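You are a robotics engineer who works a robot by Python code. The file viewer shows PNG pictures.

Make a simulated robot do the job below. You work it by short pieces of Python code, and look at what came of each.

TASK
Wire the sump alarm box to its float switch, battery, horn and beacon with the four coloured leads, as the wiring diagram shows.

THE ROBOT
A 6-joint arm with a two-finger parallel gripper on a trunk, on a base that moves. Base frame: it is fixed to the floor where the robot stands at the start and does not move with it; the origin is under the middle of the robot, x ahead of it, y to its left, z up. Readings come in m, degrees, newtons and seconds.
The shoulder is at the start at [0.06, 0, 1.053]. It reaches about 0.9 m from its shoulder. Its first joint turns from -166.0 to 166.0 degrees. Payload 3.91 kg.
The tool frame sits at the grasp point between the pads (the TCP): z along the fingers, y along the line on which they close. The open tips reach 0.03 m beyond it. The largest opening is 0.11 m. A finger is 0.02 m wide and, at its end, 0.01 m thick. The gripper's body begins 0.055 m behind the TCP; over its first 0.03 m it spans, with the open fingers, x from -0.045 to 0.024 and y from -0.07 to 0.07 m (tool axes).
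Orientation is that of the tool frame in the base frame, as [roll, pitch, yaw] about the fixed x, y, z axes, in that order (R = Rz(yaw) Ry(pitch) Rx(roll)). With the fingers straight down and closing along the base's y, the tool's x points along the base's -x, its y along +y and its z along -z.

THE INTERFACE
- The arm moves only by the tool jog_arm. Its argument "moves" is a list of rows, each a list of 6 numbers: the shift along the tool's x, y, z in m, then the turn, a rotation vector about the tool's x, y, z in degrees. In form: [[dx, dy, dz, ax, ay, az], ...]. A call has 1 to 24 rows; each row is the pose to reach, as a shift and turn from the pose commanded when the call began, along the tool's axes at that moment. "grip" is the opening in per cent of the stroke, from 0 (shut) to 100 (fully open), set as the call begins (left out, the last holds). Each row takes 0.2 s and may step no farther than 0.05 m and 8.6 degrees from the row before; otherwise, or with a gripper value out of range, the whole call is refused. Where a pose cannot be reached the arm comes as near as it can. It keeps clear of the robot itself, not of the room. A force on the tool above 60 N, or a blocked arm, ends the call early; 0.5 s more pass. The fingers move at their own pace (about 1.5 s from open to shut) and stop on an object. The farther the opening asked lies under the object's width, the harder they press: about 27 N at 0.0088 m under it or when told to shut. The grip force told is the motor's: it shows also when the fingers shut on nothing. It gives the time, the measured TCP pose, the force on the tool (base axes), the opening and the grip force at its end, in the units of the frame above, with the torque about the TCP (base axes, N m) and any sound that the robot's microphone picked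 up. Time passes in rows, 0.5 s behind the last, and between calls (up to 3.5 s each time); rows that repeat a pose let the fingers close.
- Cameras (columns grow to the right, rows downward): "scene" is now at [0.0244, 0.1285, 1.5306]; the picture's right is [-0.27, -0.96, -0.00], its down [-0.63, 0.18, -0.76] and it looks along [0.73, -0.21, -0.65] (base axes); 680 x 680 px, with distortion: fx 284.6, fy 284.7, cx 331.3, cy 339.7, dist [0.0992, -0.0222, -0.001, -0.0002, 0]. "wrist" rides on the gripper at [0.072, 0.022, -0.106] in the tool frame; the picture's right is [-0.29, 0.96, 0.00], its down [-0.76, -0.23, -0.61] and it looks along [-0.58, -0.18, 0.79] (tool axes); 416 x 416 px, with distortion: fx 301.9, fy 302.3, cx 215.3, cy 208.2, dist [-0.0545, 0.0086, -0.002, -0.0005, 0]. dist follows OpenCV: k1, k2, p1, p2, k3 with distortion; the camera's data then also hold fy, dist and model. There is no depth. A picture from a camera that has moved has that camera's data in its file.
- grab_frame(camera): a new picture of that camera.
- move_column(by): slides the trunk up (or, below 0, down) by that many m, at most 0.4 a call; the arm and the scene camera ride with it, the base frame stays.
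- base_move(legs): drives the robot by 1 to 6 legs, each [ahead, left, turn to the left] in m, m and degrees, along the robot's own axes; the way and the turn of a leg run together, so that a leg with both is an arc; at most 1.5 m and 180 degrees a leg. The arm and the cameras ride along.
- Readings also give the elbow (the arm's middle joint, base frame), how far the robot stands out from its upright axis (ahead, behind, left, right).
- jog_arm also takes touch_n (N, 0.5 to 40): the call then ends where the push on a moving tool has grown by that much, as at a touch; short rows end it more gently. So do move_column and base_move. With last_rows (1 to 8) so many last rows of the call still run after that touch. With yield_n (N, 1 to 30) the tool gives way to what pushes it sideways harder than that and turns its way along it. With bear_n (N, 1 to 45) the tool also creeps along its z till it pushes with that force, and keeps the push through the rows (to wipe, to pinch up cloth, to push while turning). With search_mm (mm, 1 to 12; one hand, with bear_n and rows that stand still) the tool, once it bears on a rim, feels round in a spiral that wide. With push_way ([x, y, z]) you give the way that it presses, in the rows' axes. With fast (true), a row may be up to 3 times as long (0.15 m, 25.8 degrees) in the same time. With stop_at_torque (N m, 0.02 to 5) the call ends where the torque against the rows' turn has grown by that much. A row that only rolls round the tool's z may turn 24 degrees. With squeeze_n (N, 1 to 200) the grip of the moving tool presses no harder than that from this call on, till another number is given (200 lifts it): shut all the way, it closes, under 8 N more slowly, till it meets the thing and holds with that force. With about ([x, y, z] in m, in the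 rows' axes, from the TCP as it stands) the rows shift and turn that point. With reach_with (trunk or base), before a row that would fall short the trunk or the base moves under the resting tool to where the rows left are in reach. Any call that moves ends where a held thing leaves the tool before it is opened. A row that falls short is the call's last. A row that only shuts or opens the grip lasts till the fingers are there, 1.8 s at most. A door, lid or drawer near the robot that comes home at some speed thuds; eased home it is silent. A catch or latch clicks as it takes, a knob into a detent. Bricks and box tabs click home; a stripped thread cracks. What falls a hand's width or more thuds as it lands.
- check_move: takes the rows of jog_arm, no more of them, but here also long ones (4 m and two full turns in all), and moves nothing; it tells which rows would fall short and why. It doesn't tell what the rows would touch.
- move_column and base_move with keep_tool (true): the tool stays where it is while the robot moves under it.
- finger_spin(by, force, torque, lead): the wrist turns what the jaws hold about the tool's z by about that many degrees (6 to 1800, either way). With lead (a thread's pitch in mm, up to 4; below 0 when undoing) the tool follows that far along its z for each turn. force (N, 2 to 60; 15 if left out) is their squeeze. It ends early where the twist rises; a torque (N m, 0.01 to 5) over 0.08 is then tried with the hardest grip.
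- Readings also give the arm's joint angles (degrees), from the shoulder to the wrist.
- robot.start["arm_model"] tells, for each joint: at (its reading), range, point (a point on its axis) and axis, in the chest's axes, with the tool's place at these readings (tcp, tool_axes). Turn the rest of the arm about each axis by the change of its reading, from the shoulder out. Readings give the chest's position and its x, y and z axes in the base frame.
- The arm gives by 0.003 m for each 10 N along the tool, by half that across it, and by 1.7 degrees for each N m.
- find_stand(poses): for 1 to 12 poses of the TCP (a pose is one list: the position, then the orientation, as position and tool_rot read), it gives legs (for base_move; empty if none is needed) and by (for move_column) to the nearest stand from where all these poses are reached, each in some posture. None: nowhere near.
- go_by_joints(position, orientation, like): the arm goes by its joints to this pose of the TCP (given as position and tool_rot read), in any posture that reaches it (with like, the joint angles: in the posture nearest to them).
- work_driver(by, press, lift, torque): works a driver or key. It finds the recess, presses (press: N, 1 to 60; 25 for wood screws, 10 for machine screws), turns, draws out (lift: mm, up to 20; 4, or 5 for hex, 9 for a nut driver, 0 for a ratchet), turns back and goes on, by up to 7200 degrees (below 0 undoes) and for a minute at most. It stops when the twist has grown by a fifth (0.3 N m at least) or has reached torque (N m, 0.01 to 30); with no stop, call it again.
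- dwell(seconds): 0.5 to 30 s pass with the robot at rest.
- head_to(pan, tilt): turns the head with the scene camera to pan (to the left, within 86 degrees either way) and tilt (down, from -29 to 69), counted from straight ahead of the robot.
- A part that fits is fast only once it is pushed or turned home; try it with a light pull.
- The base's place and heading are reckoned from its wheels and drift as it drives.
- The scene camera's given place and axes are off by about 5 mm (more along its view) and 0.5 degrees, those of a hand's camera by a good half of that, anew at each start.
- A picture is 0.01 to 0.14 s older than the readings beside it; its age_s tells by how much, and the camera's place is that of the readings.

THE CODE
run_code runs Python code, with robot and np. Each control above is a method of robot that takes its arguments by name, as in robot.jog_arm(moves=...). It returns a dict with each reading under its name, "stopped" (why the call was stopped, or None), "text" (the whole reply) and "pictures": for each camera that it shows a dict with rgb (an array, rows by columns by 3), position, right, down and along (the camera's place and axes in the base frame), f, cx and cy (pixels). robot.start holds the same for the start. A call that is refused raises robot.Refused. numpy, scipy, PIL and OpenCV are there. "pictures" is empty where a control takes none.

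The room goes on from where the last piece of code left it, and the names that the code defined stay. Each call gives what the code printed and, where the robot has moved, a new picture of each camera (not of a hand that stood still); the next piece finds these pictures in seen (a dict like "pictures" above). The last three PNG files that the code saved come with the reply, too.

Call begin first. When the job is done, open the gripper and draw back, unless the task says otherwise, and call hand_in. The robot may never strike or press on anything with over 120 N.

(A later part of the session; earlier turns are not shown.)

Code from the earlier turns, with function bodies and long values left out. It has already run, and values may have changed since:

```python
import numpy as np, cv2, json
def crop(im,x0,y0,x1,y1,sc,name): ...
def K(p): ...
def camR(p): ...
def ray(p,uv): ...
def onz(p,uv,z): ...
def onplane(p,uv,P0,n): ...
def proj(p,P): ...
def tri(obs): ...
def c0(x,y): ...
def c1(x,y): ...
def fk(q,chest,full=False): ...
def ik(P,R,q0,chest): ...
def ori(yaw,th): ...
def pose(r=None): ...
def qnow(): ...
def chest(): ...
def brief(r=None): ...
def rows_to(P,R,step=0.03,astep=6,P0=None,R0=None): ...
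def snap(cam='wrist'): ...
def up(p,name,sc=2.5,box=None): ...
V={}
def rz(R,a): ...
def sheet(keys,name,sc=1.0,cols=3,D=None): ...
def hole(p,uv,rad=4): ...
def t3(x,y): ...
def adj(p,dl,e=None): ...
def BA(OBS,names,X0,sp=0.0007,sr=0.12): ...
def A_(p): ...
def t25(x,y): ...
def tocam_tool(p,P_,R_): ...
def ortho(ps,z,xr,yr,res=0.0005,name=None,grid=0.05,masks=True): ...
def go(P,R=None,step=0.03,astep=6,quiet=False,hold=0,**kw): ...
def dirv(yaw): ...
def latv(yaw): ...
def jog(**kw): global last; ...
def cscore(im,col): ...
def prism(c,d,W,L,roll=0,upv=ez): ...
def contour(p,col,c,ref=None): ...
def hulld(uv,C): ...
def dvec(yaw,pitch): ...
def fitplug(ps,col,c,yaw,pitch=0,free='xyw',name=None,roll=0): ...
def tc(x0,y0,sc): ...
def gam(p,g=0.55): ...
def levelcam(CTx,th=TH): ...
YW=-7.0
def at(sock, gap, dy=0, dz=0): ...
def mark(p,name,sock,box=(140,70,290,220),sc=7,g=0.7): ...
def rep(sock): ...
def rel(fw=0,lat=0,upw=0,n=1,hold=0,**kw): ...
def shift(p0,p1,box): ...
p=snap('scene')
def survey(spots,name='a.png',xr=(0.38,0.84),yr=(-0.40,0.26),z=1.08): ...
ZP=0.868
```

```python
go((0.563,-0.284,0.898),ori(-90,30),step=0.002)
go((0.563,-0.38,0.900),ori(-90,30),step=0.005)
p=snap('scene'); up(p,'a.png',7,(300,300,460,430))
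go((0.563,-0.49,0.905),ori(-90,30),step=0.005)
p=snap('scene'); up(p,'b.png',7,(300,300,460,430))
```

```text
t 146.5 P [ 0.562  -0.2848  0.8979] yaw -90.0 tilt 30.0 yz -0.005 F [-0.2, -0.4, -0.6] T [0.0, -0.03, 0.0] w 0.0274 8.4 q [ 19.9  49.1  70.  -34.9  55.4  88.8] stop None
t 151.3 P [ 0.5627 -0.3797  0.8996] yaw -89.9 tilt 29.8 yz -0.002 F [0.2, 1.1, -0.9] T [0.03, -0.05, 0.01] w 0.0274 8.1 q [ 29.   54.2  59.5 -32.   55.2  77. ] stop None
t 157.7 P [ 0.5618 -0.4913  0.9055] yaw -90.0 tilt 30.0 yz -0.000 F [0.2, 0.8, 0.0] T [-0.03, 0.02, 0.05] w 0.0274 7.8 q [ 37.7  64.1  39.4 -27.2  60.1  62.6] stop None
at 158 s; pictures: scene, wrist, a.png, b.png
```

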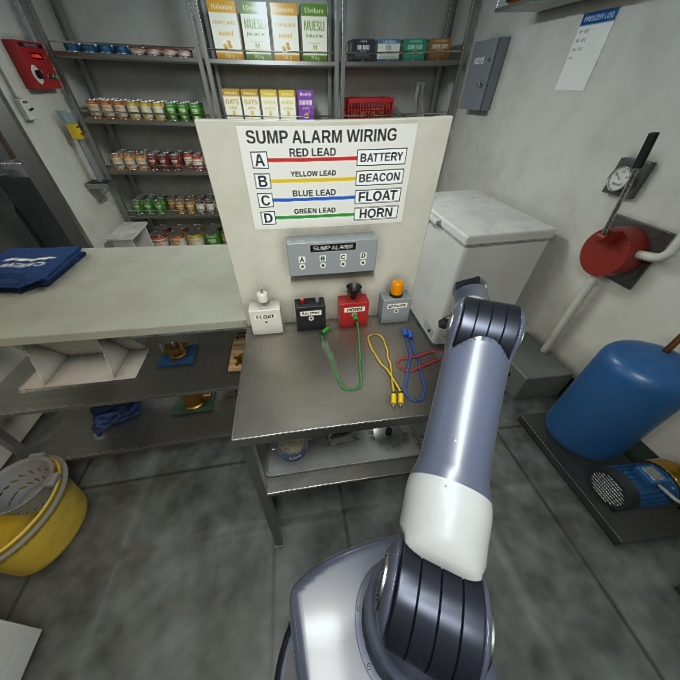

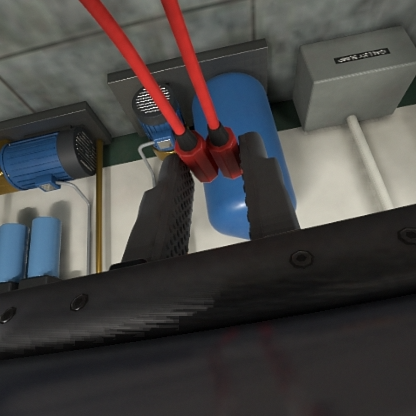

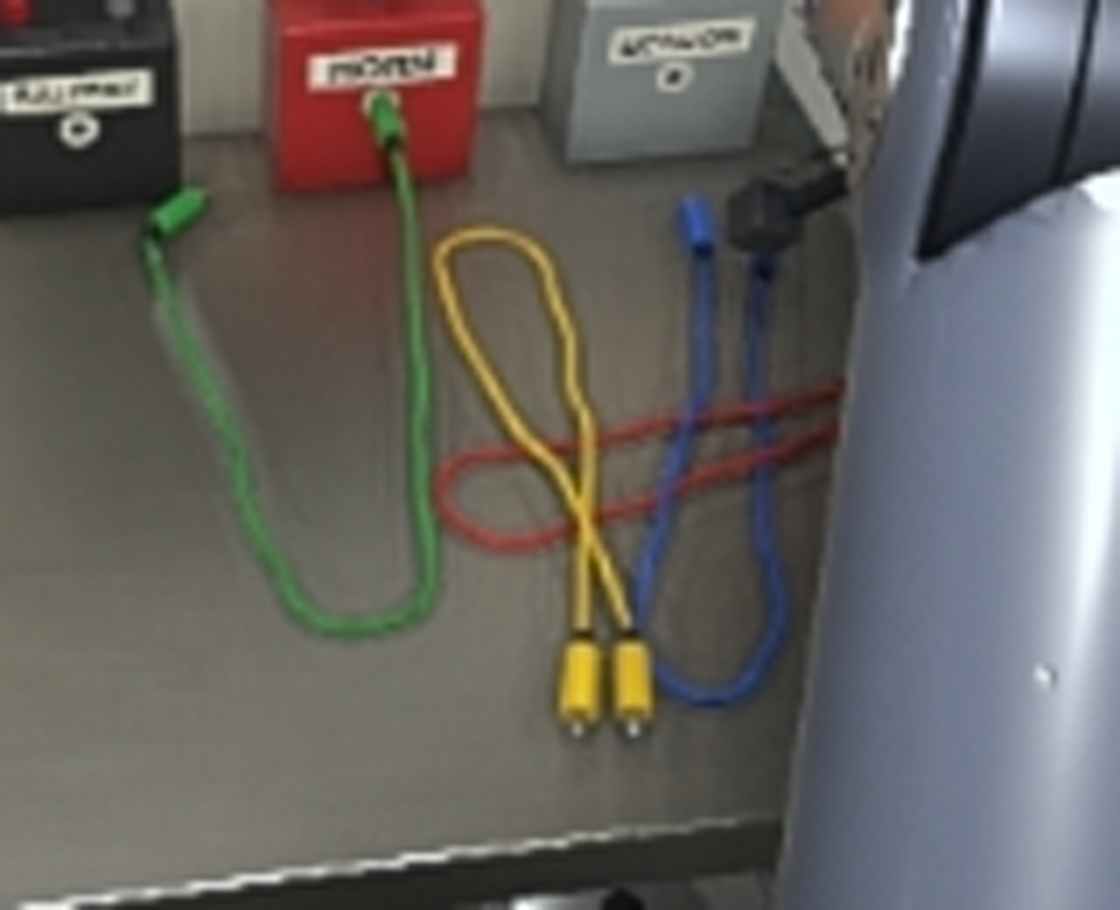

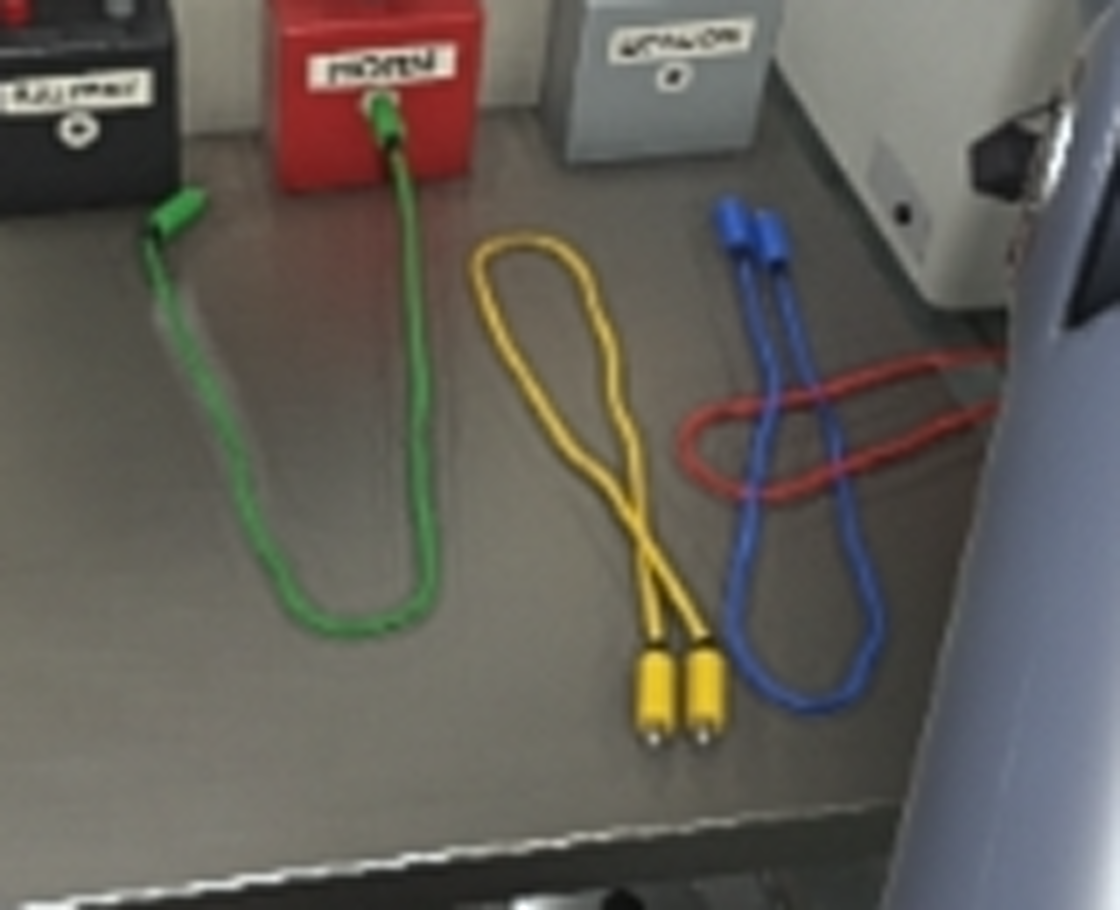

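```python
go((0.555,-0.50,0.96),ori(-90,30),step=0.005)
p=snap('scene'); up(p,'a.png',7,(320,300,480,430))
go((0.55,-0.51,1.02),ori(-90,30),step=0.005)
p=snap('scene'); up(p,'b.png',7,(320,300,480,430))
```

```text
t 163.2 P [ 0.5545 -0.5003  0.9615] yaw -90.1 tilt 29.9 yz 0.002 F [-0.3, 0.4, -1.0] T [0.01, 0.01, 0.0] w 0.0274 7.7 q [ 38.8  60.8  35.7 -25.2  65.8  58.1] stop None
t 168.6 P [ 0.5514 -0.5099  1.0204] yaw -90.2 tilt 30.1 yz -0.002 F [0.0, 0.6, -0.1] T [0.02, -0.01, 0.0] w 0.027 7.9 q [ 39.7  59.7  27.8 -23.7  73.6  53.2] stop None
at 169 s; pictures: scene, wrist, a.png, b.png
```

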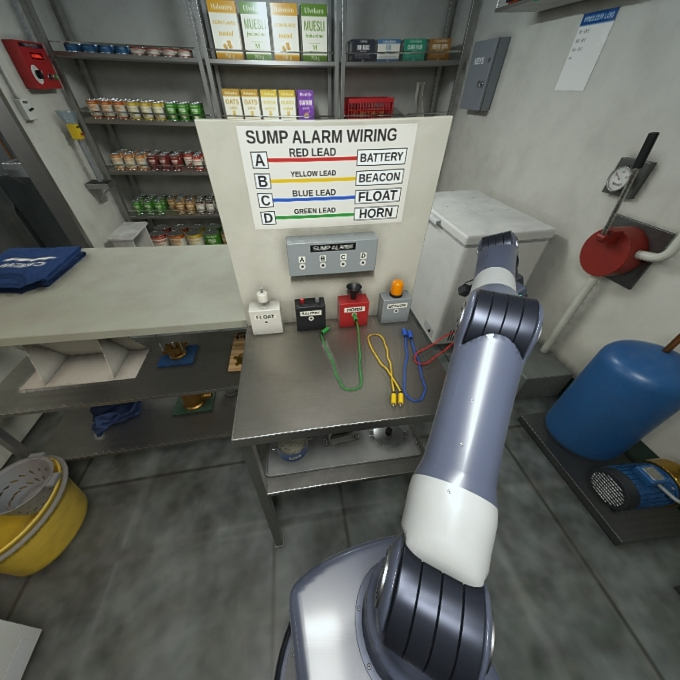

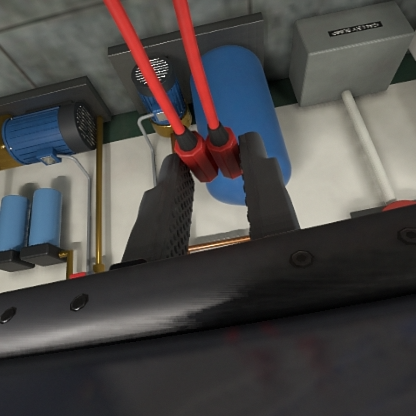

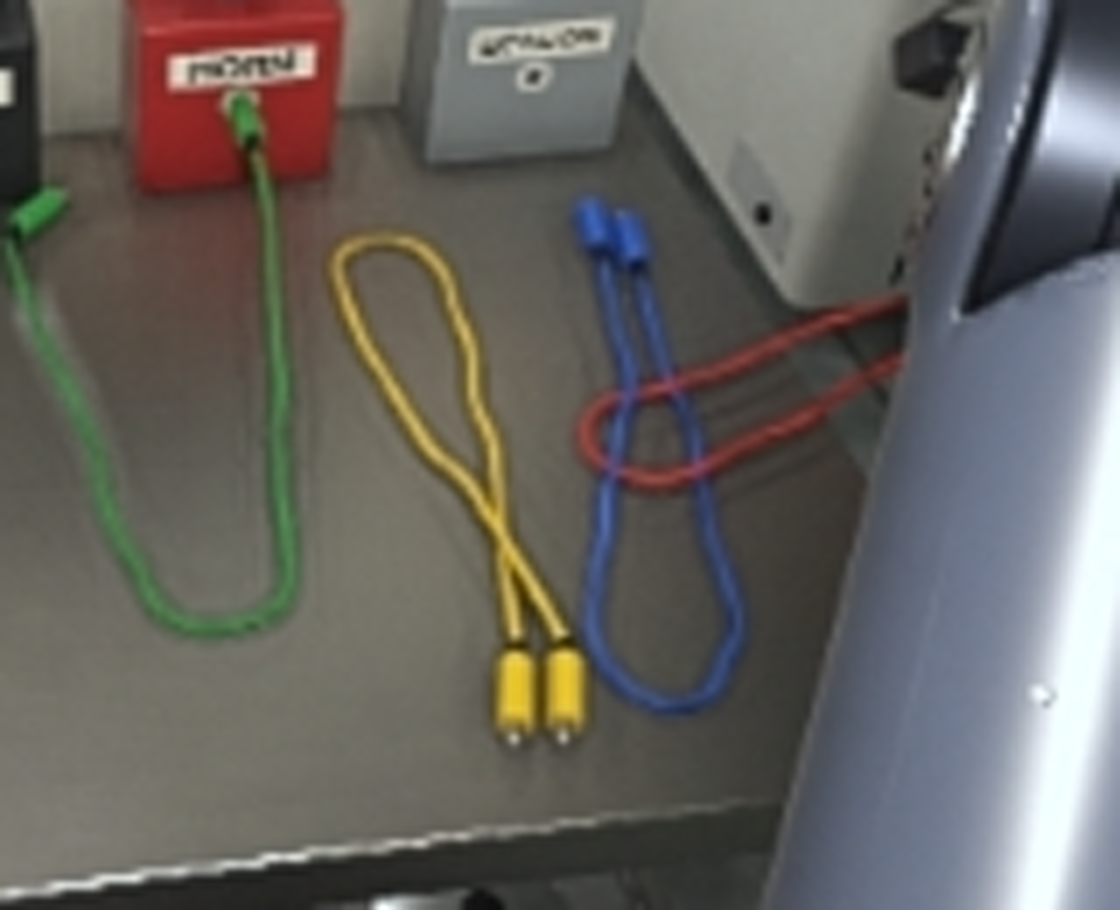

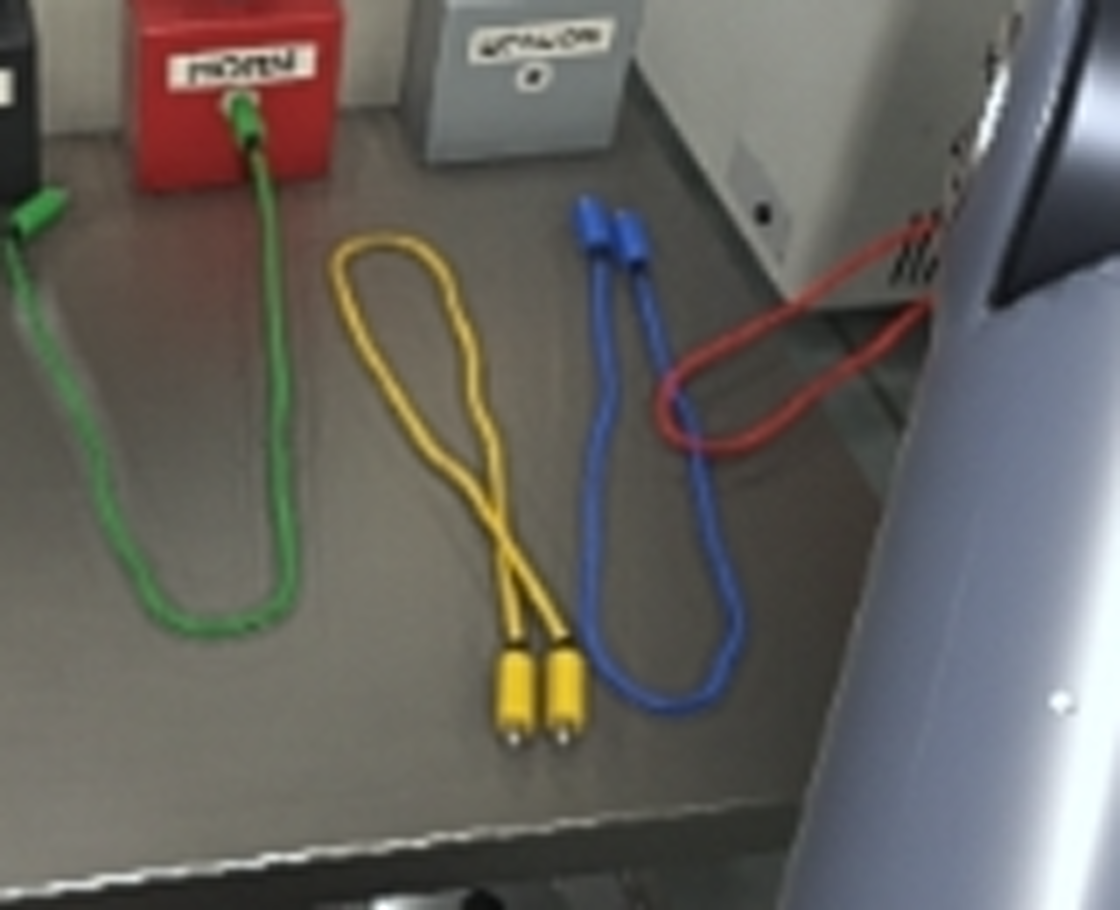

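```python
go((0.53,-0.49,1.09),ori(-90,30),step=0.008)
go((0.51,-0.45,1.15),ori(-90,30),step=0.008)
p=snap('scene'); up(p,'a.png',6,(320,220,500,420)); V['r4']=snap(); up(V['r4'],'b.png',4,(60,0,360,240))
```

```text
t 173.7 P [ 0.5299 -0.489   1.0903] yaw -90.0 tilt 30.0 yz 0.002 F [-0.1, -0.5, -1.3] T [-0.03, 0.0, -0.02] w 0.027 7.8 q [ 39.4  52.6  29.  -23.1  79.1  51.1] stop None
t 176.5 P [ 0.5095 -0.4487  1.1495] yaw -90.1 tilt 30.0 yz 0.000 F [-0.1, 0.3, -0.6] T [-0.04, 0.01, 0.02] w 0.027 7.8 q [ 37.7  43.9  34.1 -23.5  83.   51.3] stop None
at 178 s; pictures: scene, wrist, a.png, b.png
```

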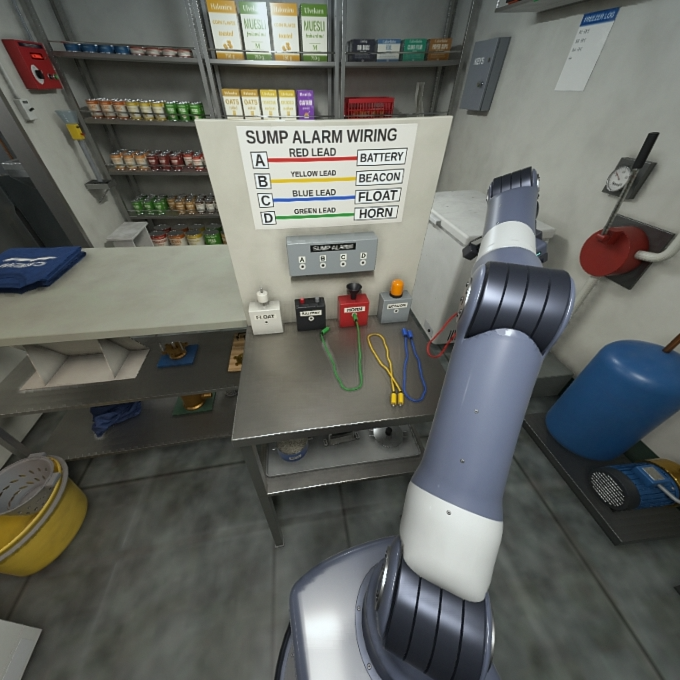

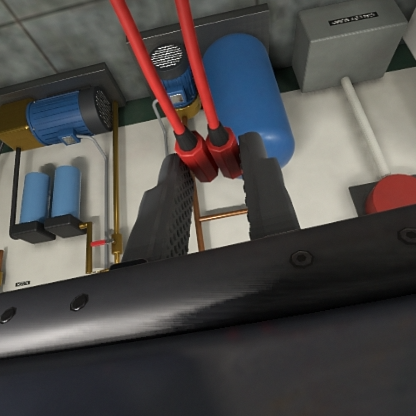

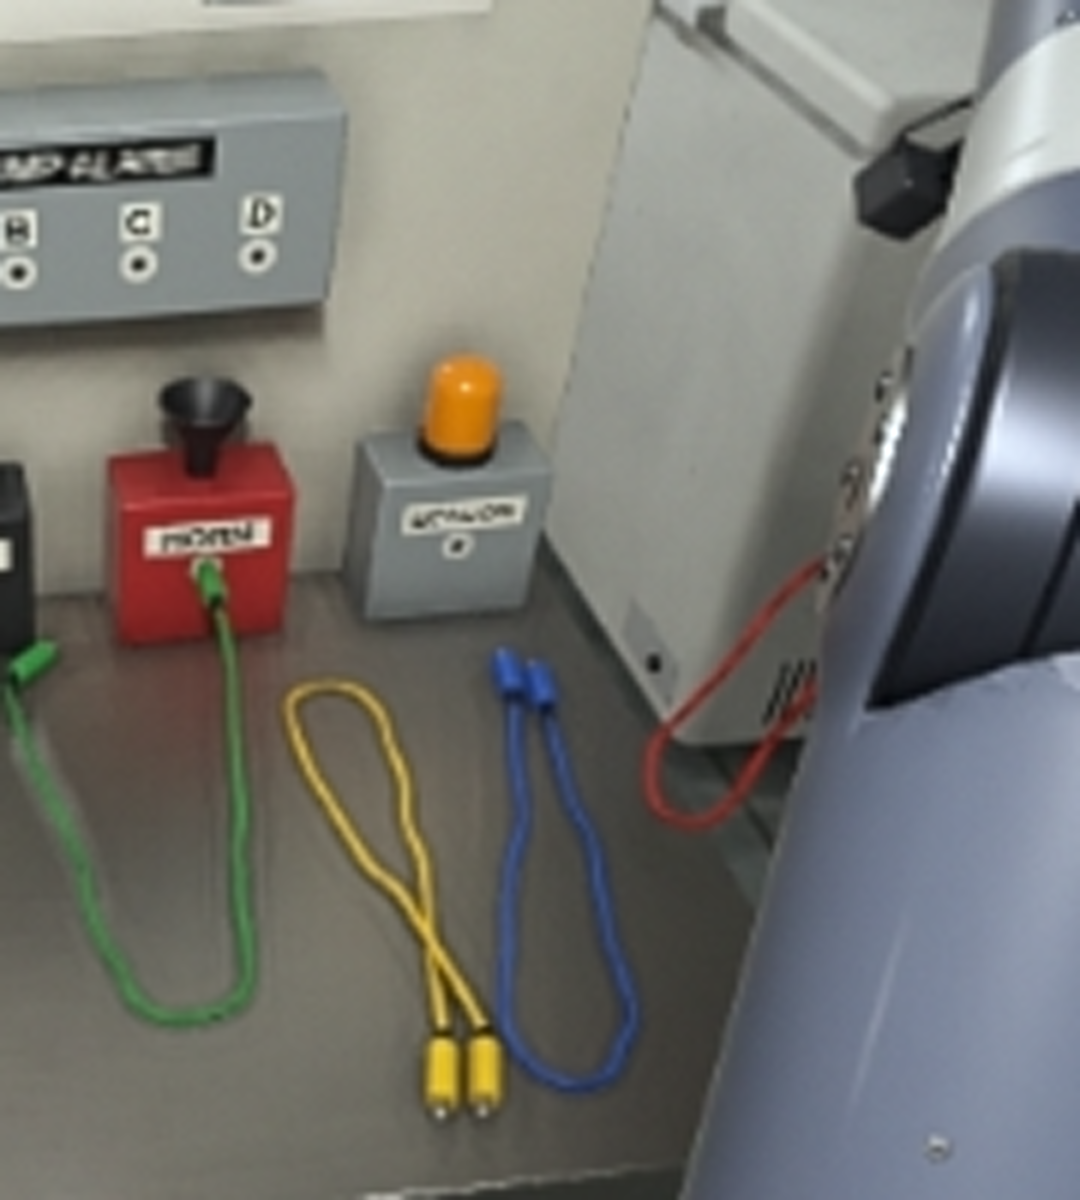

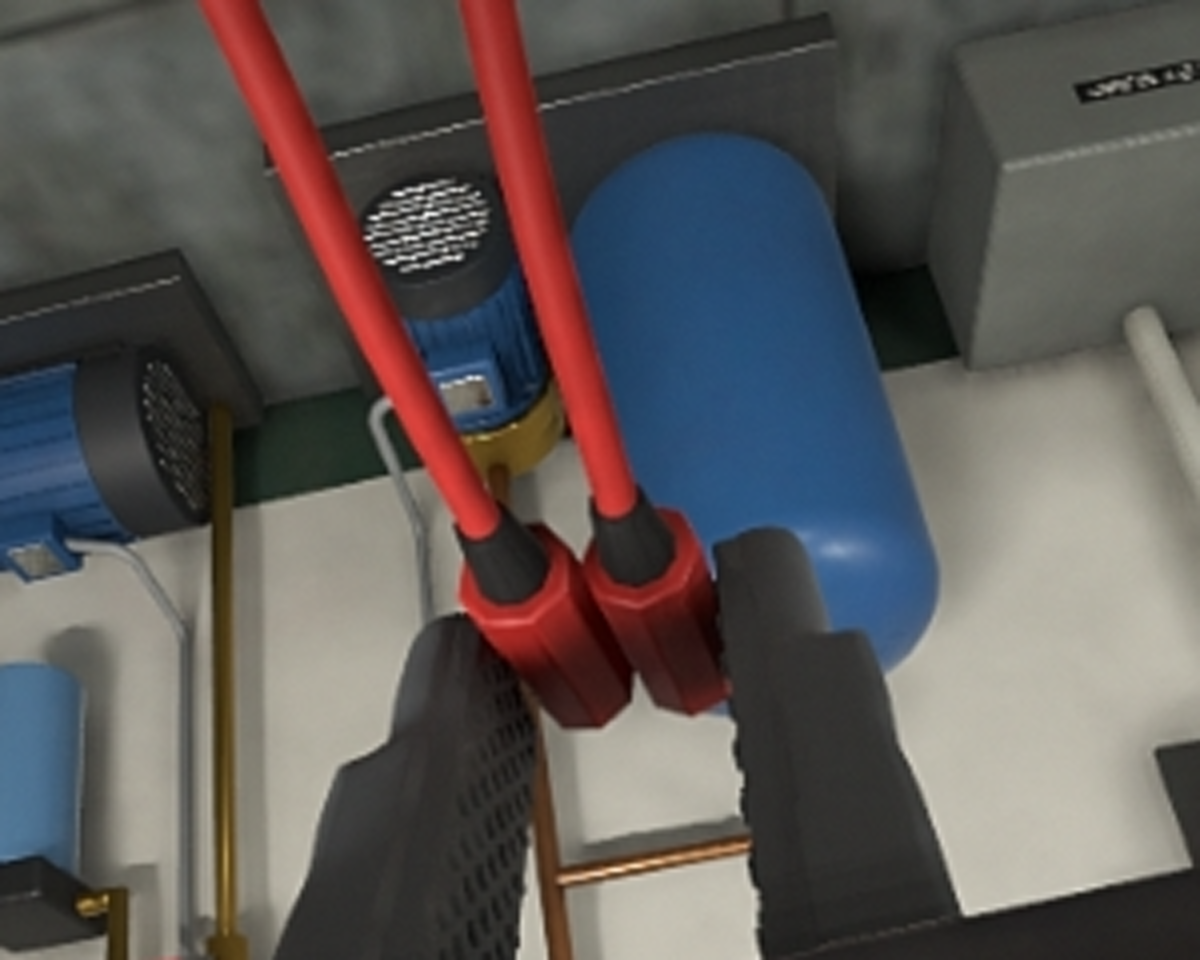

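```python
print(onplane(p,(431,357),(0.51,0,0),np.array([1.,0,0])))
go((0.56,-0.25,1.16),ori(-50,30),step=0.012,astep=3)
go((0.64,0.055,1.16),ori(-7,30),step=0.014,astep=3)
p=snap('scene'); up(p,'a.png',6,(230,260,410,430))
go((0.665,0.052,1.06),ori(-7,30),step=0.008)
go((0.70,0.048,0.96),ori(-7,30),step=0.008)
go((0.725,0.045,0.905),ori(-7,30),step=0.006)
p=snap('scene'); up(p,'b.png',6,(230,260,410,430))
```

```text
[ 0.51   -0.3016  0.9151]
t 184.8 P [ 0.5591 -0.2502  1.1576] yaw -50.3 tilt 30.0 yz -0.003 F [0.0, 0.0, -0.4] T [-0.01, -0.02, 0.0] w 0.027 8.1 q [ 21.6  25.3  61.2 -15.1  67.2  31.3] stop None
t 190.1 P [0.6386 0.0549 1.1606] yaw -7.0 tilt 30.2 yz -0.000 F [0.2, 0.5, -0.3] T [-0.04, -0.01, 0.0] w 0.027 7.9 q [-8.1 27.8 57.6 -8.3 65.4 16.6] stop None
t 194.4 P [0.666  0.0533 1.0582] yaw -7.2 tilt 30.2 yz -0.002 F [-0.4, 0.1, -0.7] T [-0.02, -0.01, 0.01] w 0.027 7.7 q [-7.4 34.2 65.3 -9.3 51.4 18.4] stop None
t 198.0 P [0.6985 0.047  0.9596] yaw -7.1 tilt 30.1 yz -0.002 F [-0.2, 0.3, -1.0] T [0.04, 0.02, 0.01] w 0.027 7.9 q [ -6.4  44.8  65.6 -10.5  40.6  19.7] stop None
t 200.9 P [0.725  0.0453 0.9044] yaw -7.1 tilt 30.1 yz -0.002 F [-0.6, 0.2, -1.2] T [0.0, 0.03, 0.0] w 0.027 7.8 q [ -5.9  52.7  61.8 -11.   36.5  20.1] stop None
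at 202 s; pictures: scene, wrist, a.png, b.png
```

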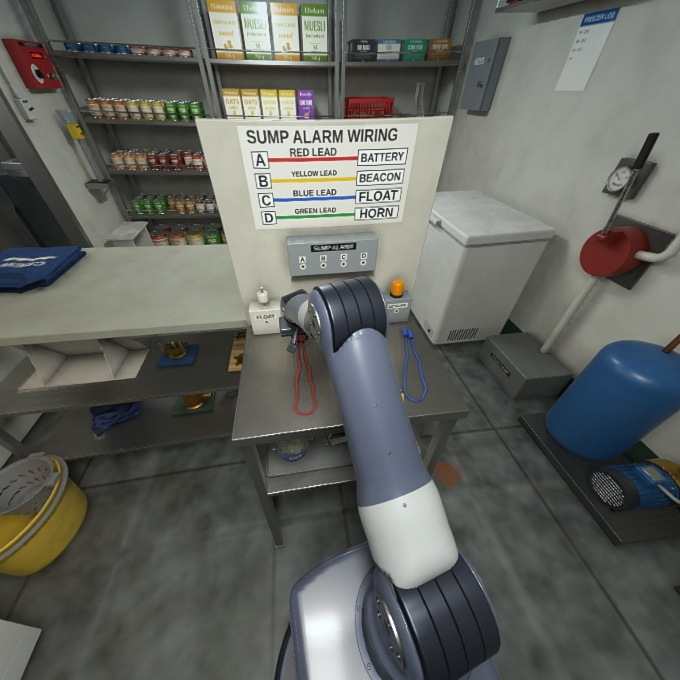

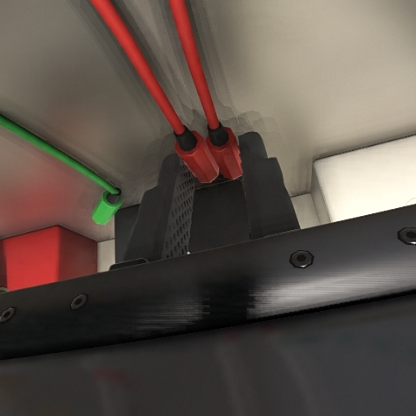

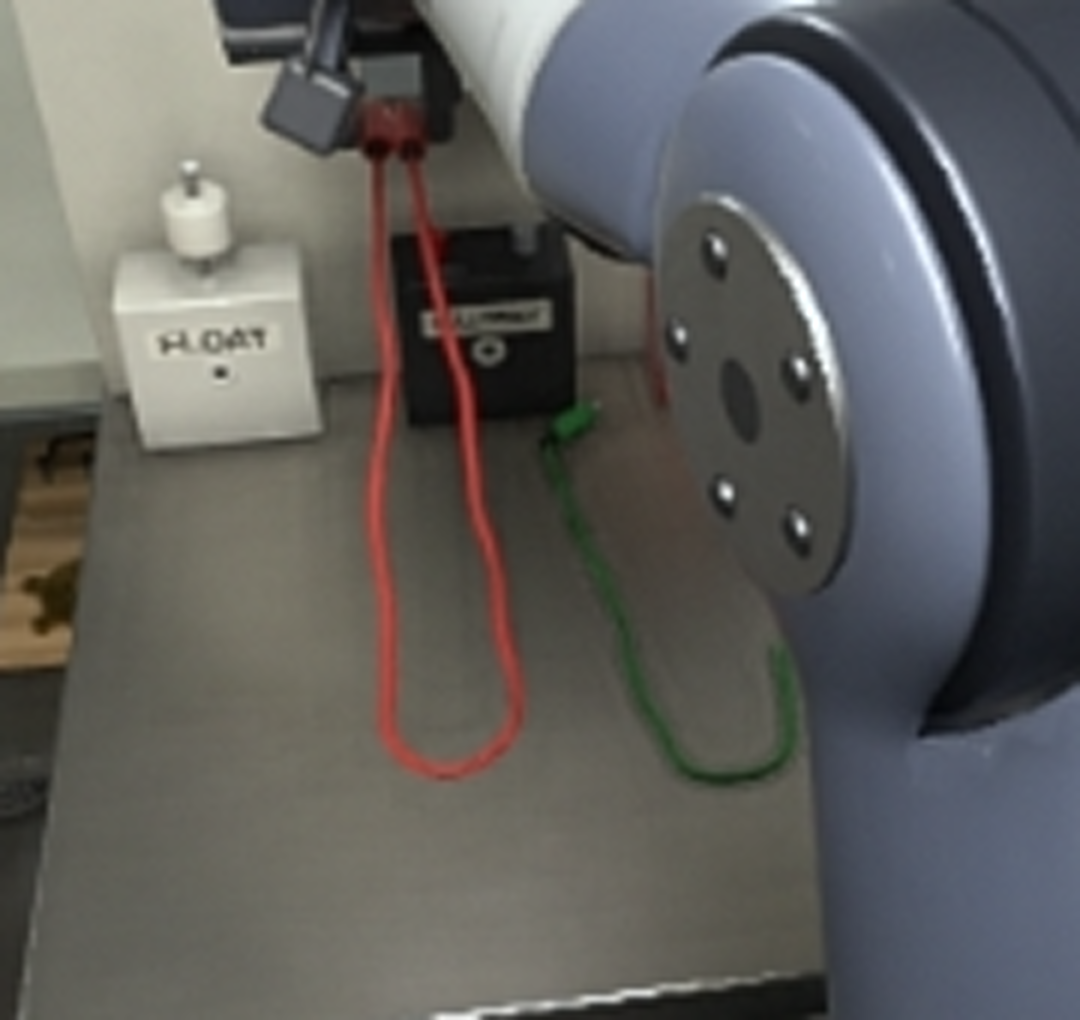

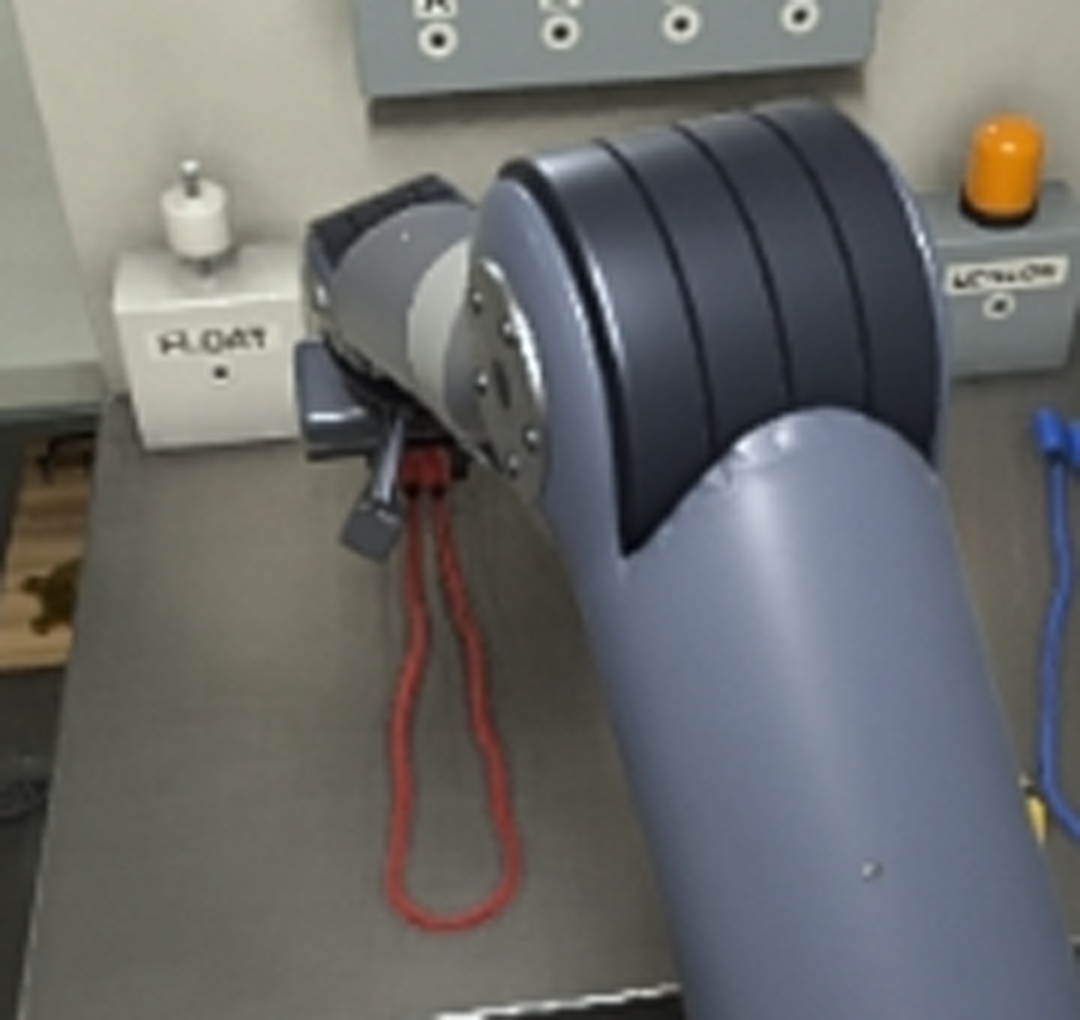

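```python
go((0.748,0.048,0.900),ori(-7,30),step=0.005)
go((0.748,0.048,0.8925),ori(-7,30),step=0.0015,touch_n=4)
jog(moves=[[0]*6]*4,grip=60,squeeze_n=200); brief(); V['r5']=snap()
go((0.72,0.051,0.96),ori(-7,20),step=0.015); V['r6']=snap()
go((0.66,0.058,0.96),ori(-7,10),step=0.015); V['r7']=snap()
up(V['r5'],'b.png',4,(60,0,360,240))
ortho([A_(V['r6']),A_(V['r7'])],0.866,(0.56,0.82),(-0.08,0.14),res=0.00025,name='a.png',grid=0.02,masks=False);
```

```text
t 205.1 P [0.7487 0.0499 0.8997] yaw -7.1 tilt 30.1 yz -0.002 F [-0.2, -0.3, -0.3] T [0.0, -0.01, 0.0] w 0.027 8.3 q [ -6.1  56.4  55.3 -10.5  39.3  19.5] stop None
t 206.8 P [0.7473 0.0486 0.8937] yaw -7.1 tilt 30.1 yz -0.002 F [0.8, 0.8, 0.5] T [-0.03, -0.01, 0.01] w 0.027 8.3 q [ -5.9  57.   55.4 -10.6  38.6  19.6] stop None
t 208.4 P [0.747  0.0483 0.894 ] yaw -6.7 tilt 30.0 yz -0.003 F [0.5, 0.0, -0.1] T [-0.02, 0.01, -0.01] w 0.0657 0.1 q [ -5.8  56.9  55.5 -10.1  38.5  18.7] stop None
t 209.9 P [0.7198 0.0489 0.9596] yaw -7.1 tilt 19.7 yz 0.002 F [0.1, -0.1, -0.3] T [0.01, 0.01, 0.0] w 0.0657 0.1 q [-5.6 52.3 49.4 -4.8 58.9 14.4] stop None
t 211.3 P [0.6604 0.0589 0.96  ] yaw -7.0 tilt 10.1 yz 0.005 F [-0.3, -0.4, 0.3] T [0.01, -0.04, -0.01] w 0.0657 0.0 q [-6.2 47.4 56.6 -2.2 66.1 14. ] stop None
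at 211 s; pictures: scene, wrist, b.png, a.png
```

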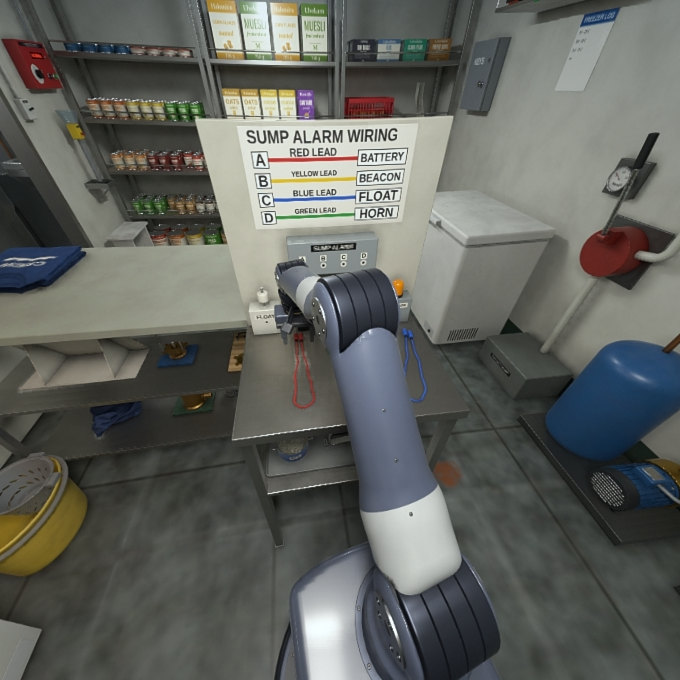

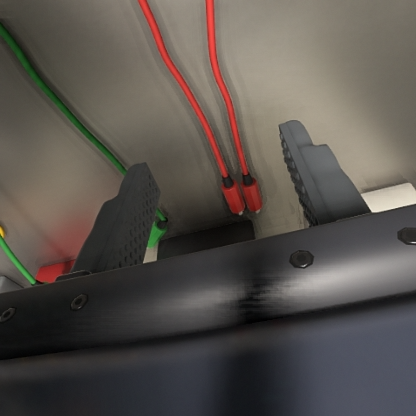

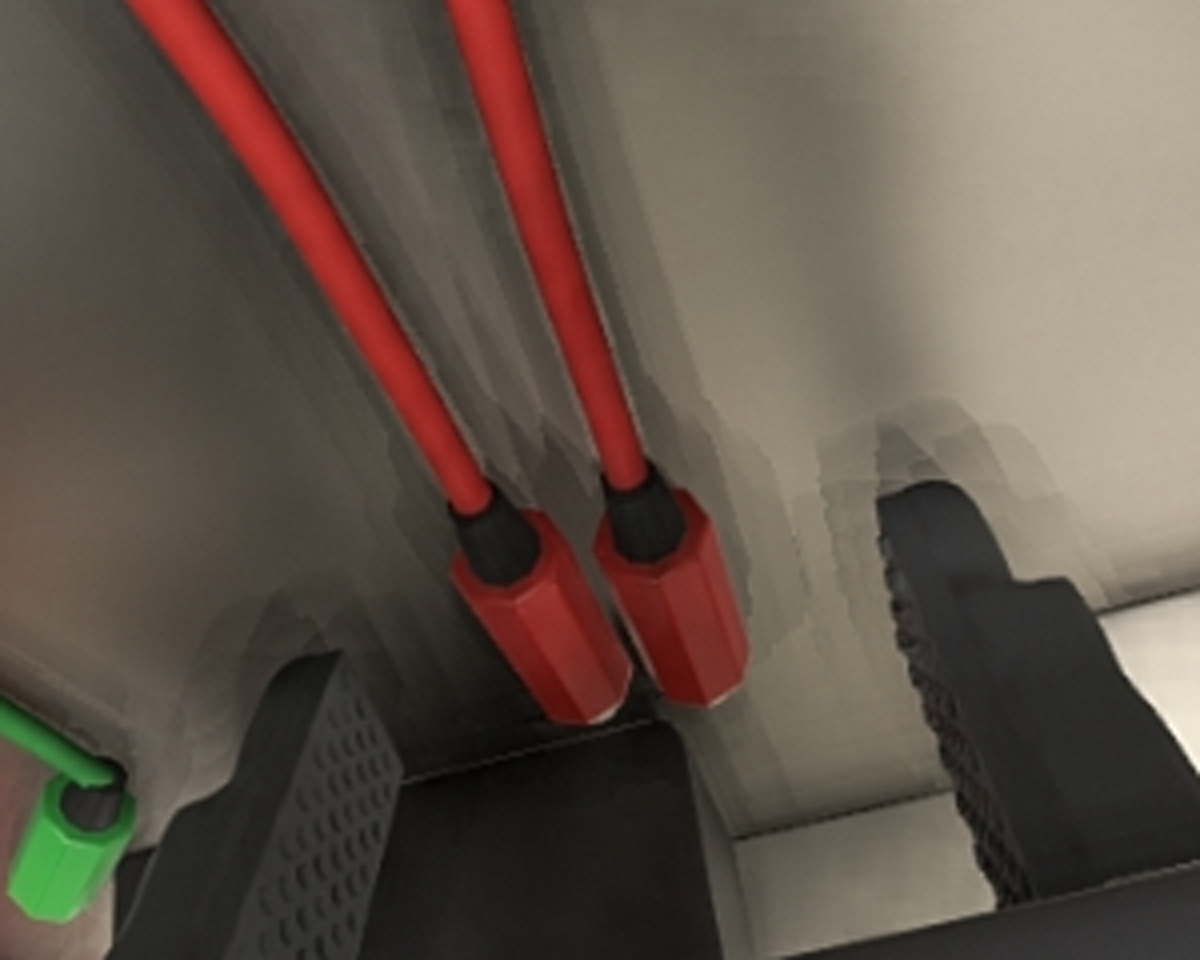

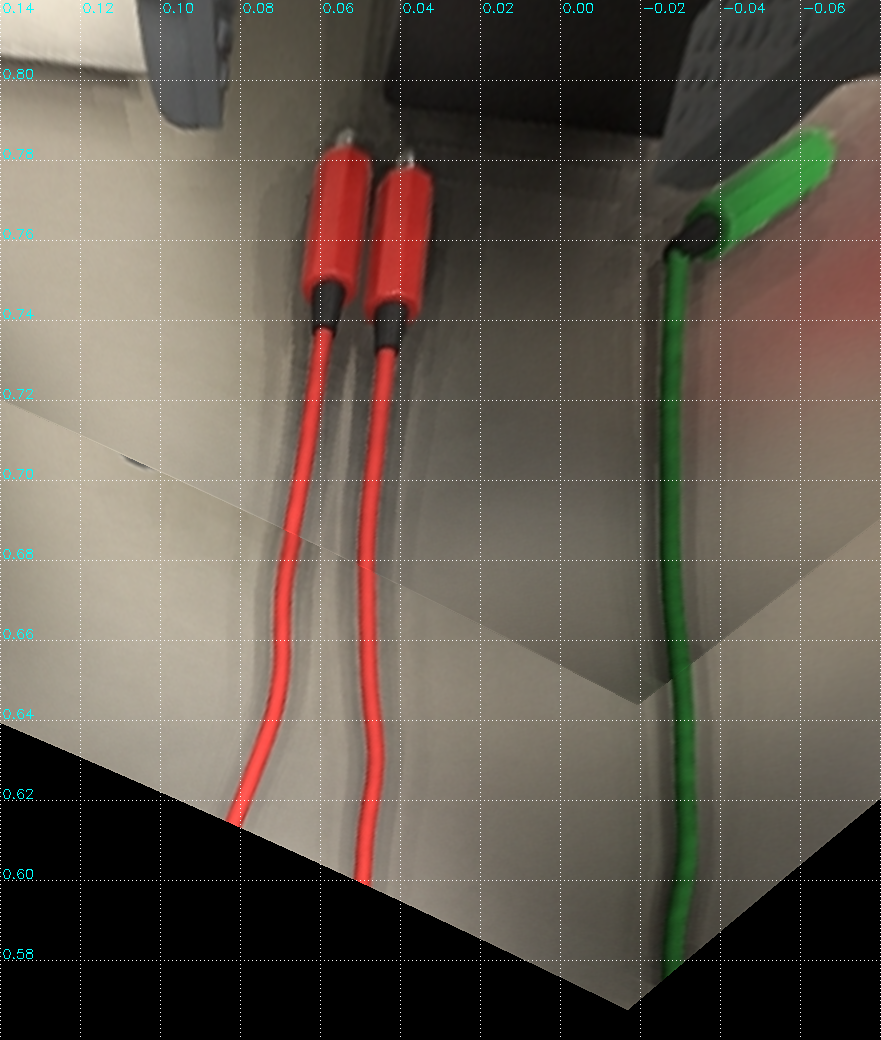

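```python
go((0.614,0.0645,0.93),ori(-8,25),grip=0,step=0.015); jog(moves=[[0]*6]*3); 
go((0.614,0.0645,0.905),ori(-8,25),step=0.008); V['r8']=snap()
go((0.614,0.0645,0.8925),ori(-8,25),step=0.002,touch_n=4); V['r9']=snap()
for g in (10,17,23): jog(moves=[[0]*6]*2,grip=g)
brief(); V['r10']=snap()
jog(moves=[[0]*6]*2,grip=5)
go((0.63,0.062,0.95),ori(-8,25),step=0.015)
go((0.73,0.045,0.96),ori(-7,25),step=0.02,grip=70); V['r11']=snap()
sheet(['r8','r9','r10','r11'],'a.png',sc=1.6,cols=2)
```

```text
t 212.5 P [0.615  0.0643 0.9325] yaw -7.8 tilt 25.0 yz -0.002 F [0.5, 0.2, 0.0] T [-0.02, -0.01, 0.03] w 0.0 20.9 q [ -9.2  37.4  82.6 -12.2  36.6  25.3] stop None
t 214.4 P [0.6137 0.0652 0.9041] yaw -7.7 tilt 24.9 yz -0.002 F [-0.2, -0.2, 0.0] T [0.02, 0.01, -0.03] w 0.0 20.8 q [ -9.3  40.   83.8 -13.4  33.   26.9] stop None
t 216.3 P [0.6142 0.0662 0.8908] yaw -7.7 tilt 24.9 yz -0.002 F [0.7, 0.1, 1.4] T [0.04, -0.02, 0.02] w 0.0 21.9 q [ -9.3  41.3  84.2 -14.1  31.3  27.7] stop None
t 223.2 P [0.614  0.0644 0.892 ] yaw -7.9 tilt 24.9 yz 0.005 F [-0.3, -0.4, 0.1] T [-0.03, 0.02, -0.02] w 0.0251 0.0 q [ -9.1  41.3  84.2 -13.3  31.2  27. ] stop None
t 225.6 P [0.6319 0.0616 0.9499] yaw -8.2 tilt 25.0 yz -0.000 F [0.5, -0.1, -0.1] T [-0.03, 0.02, -0.02] w 0.0057 0.1 q [ -8.6  38.   77.9 -10.8  40.5  23.5] stop None
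t 227.2 P [0.7313 0.0446 0.9589] yaw -7.1 tilt 24.9 yz -0.003 F [0.2, 0.0, 0.2] T [0.01, 0.01, 0.0] w 0.0768 0.1 q [-5.5 51.7 51.9 -6.9 52.1 15.7] stop None
at 227 s; pictures: scene, wrist, a.png
```

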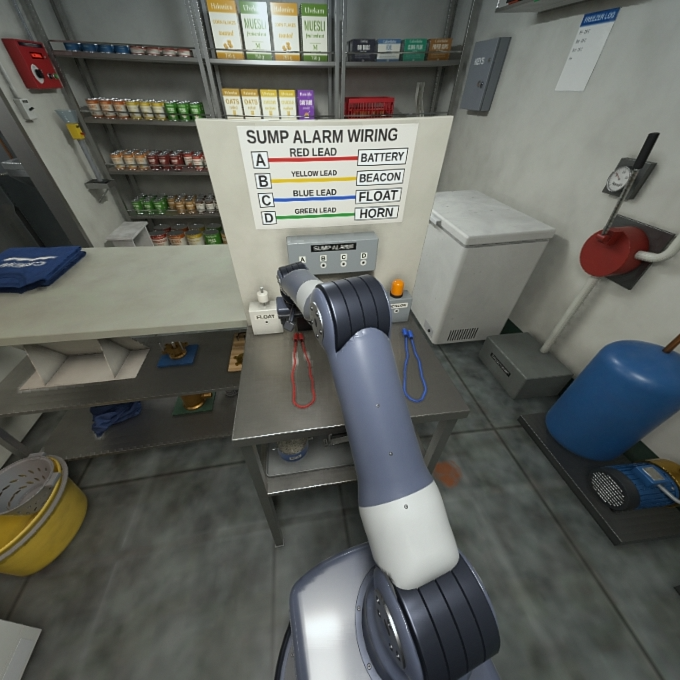

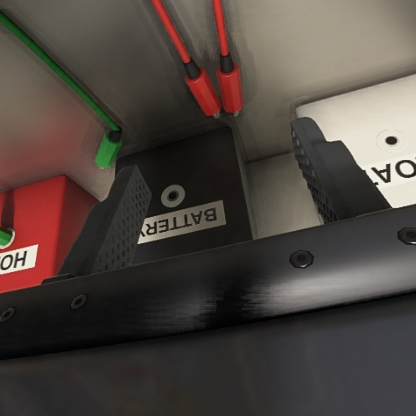

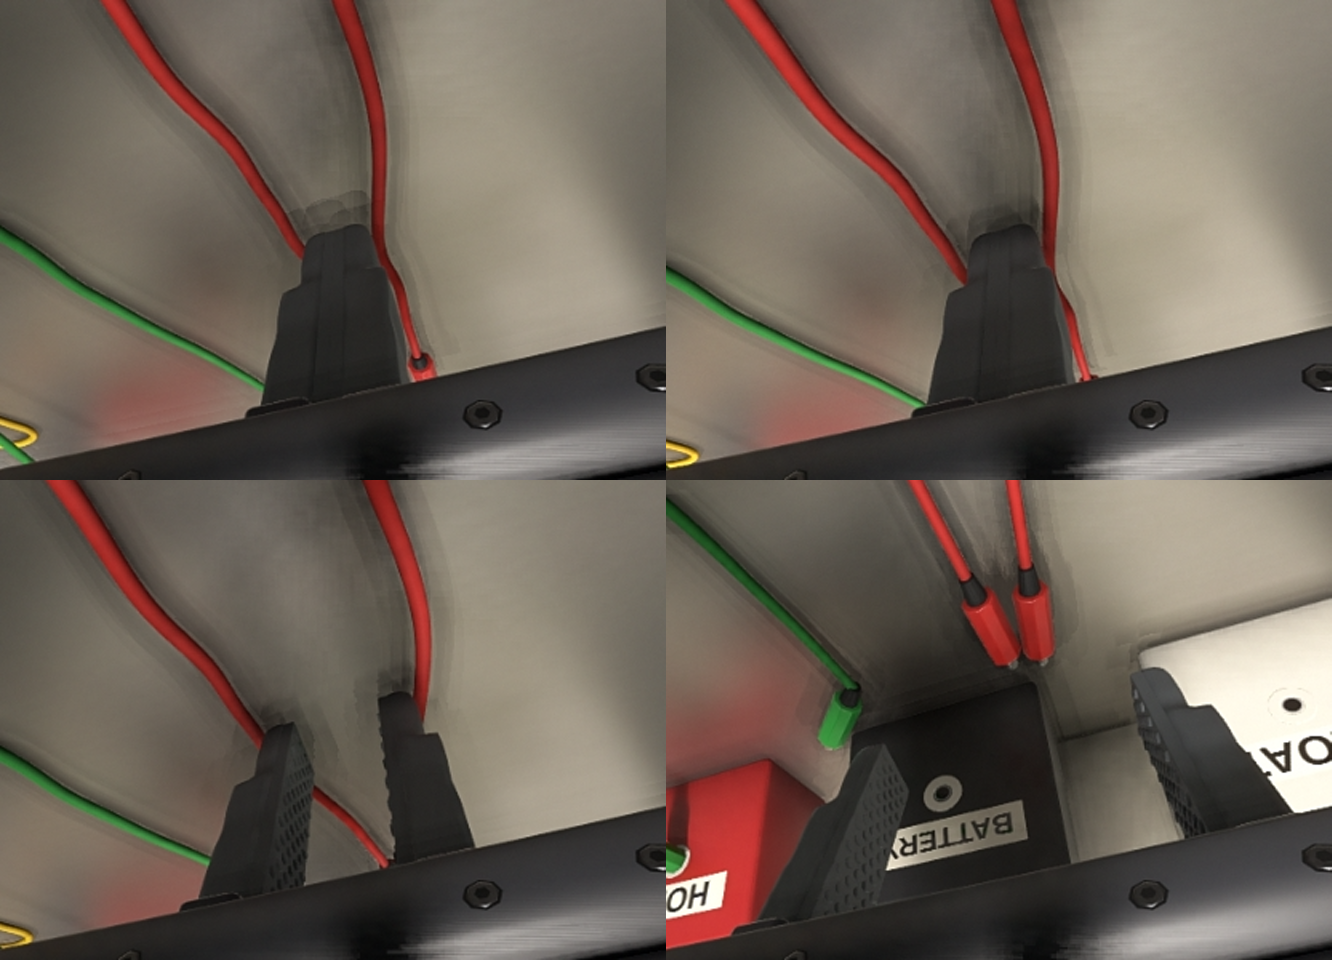

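```python
go((0.70,0.05,0.95),ori(-7,15),step=0.02,grip=60); V['r12']=snap()
ortho([A_(V['r12'])],0.866,(0.64,0.82),(-0.04,0.12),res=0.0002,name='a.png',grid=0.02,masks=False);
```

```text
t 228.1 P [0.6996 0.0507 0.9491] yaw -7.2 tilt 15.0 yz -0.002 F [-0.4, 0.4, 0.1] T [-0.01, -0.02, 0.01] w 0.0656 0.0 q [-5.5 51.8 51.3 -3.8 62.1 14. ] stop None
at 228 s; pictures: scene, wrist, a.png
```

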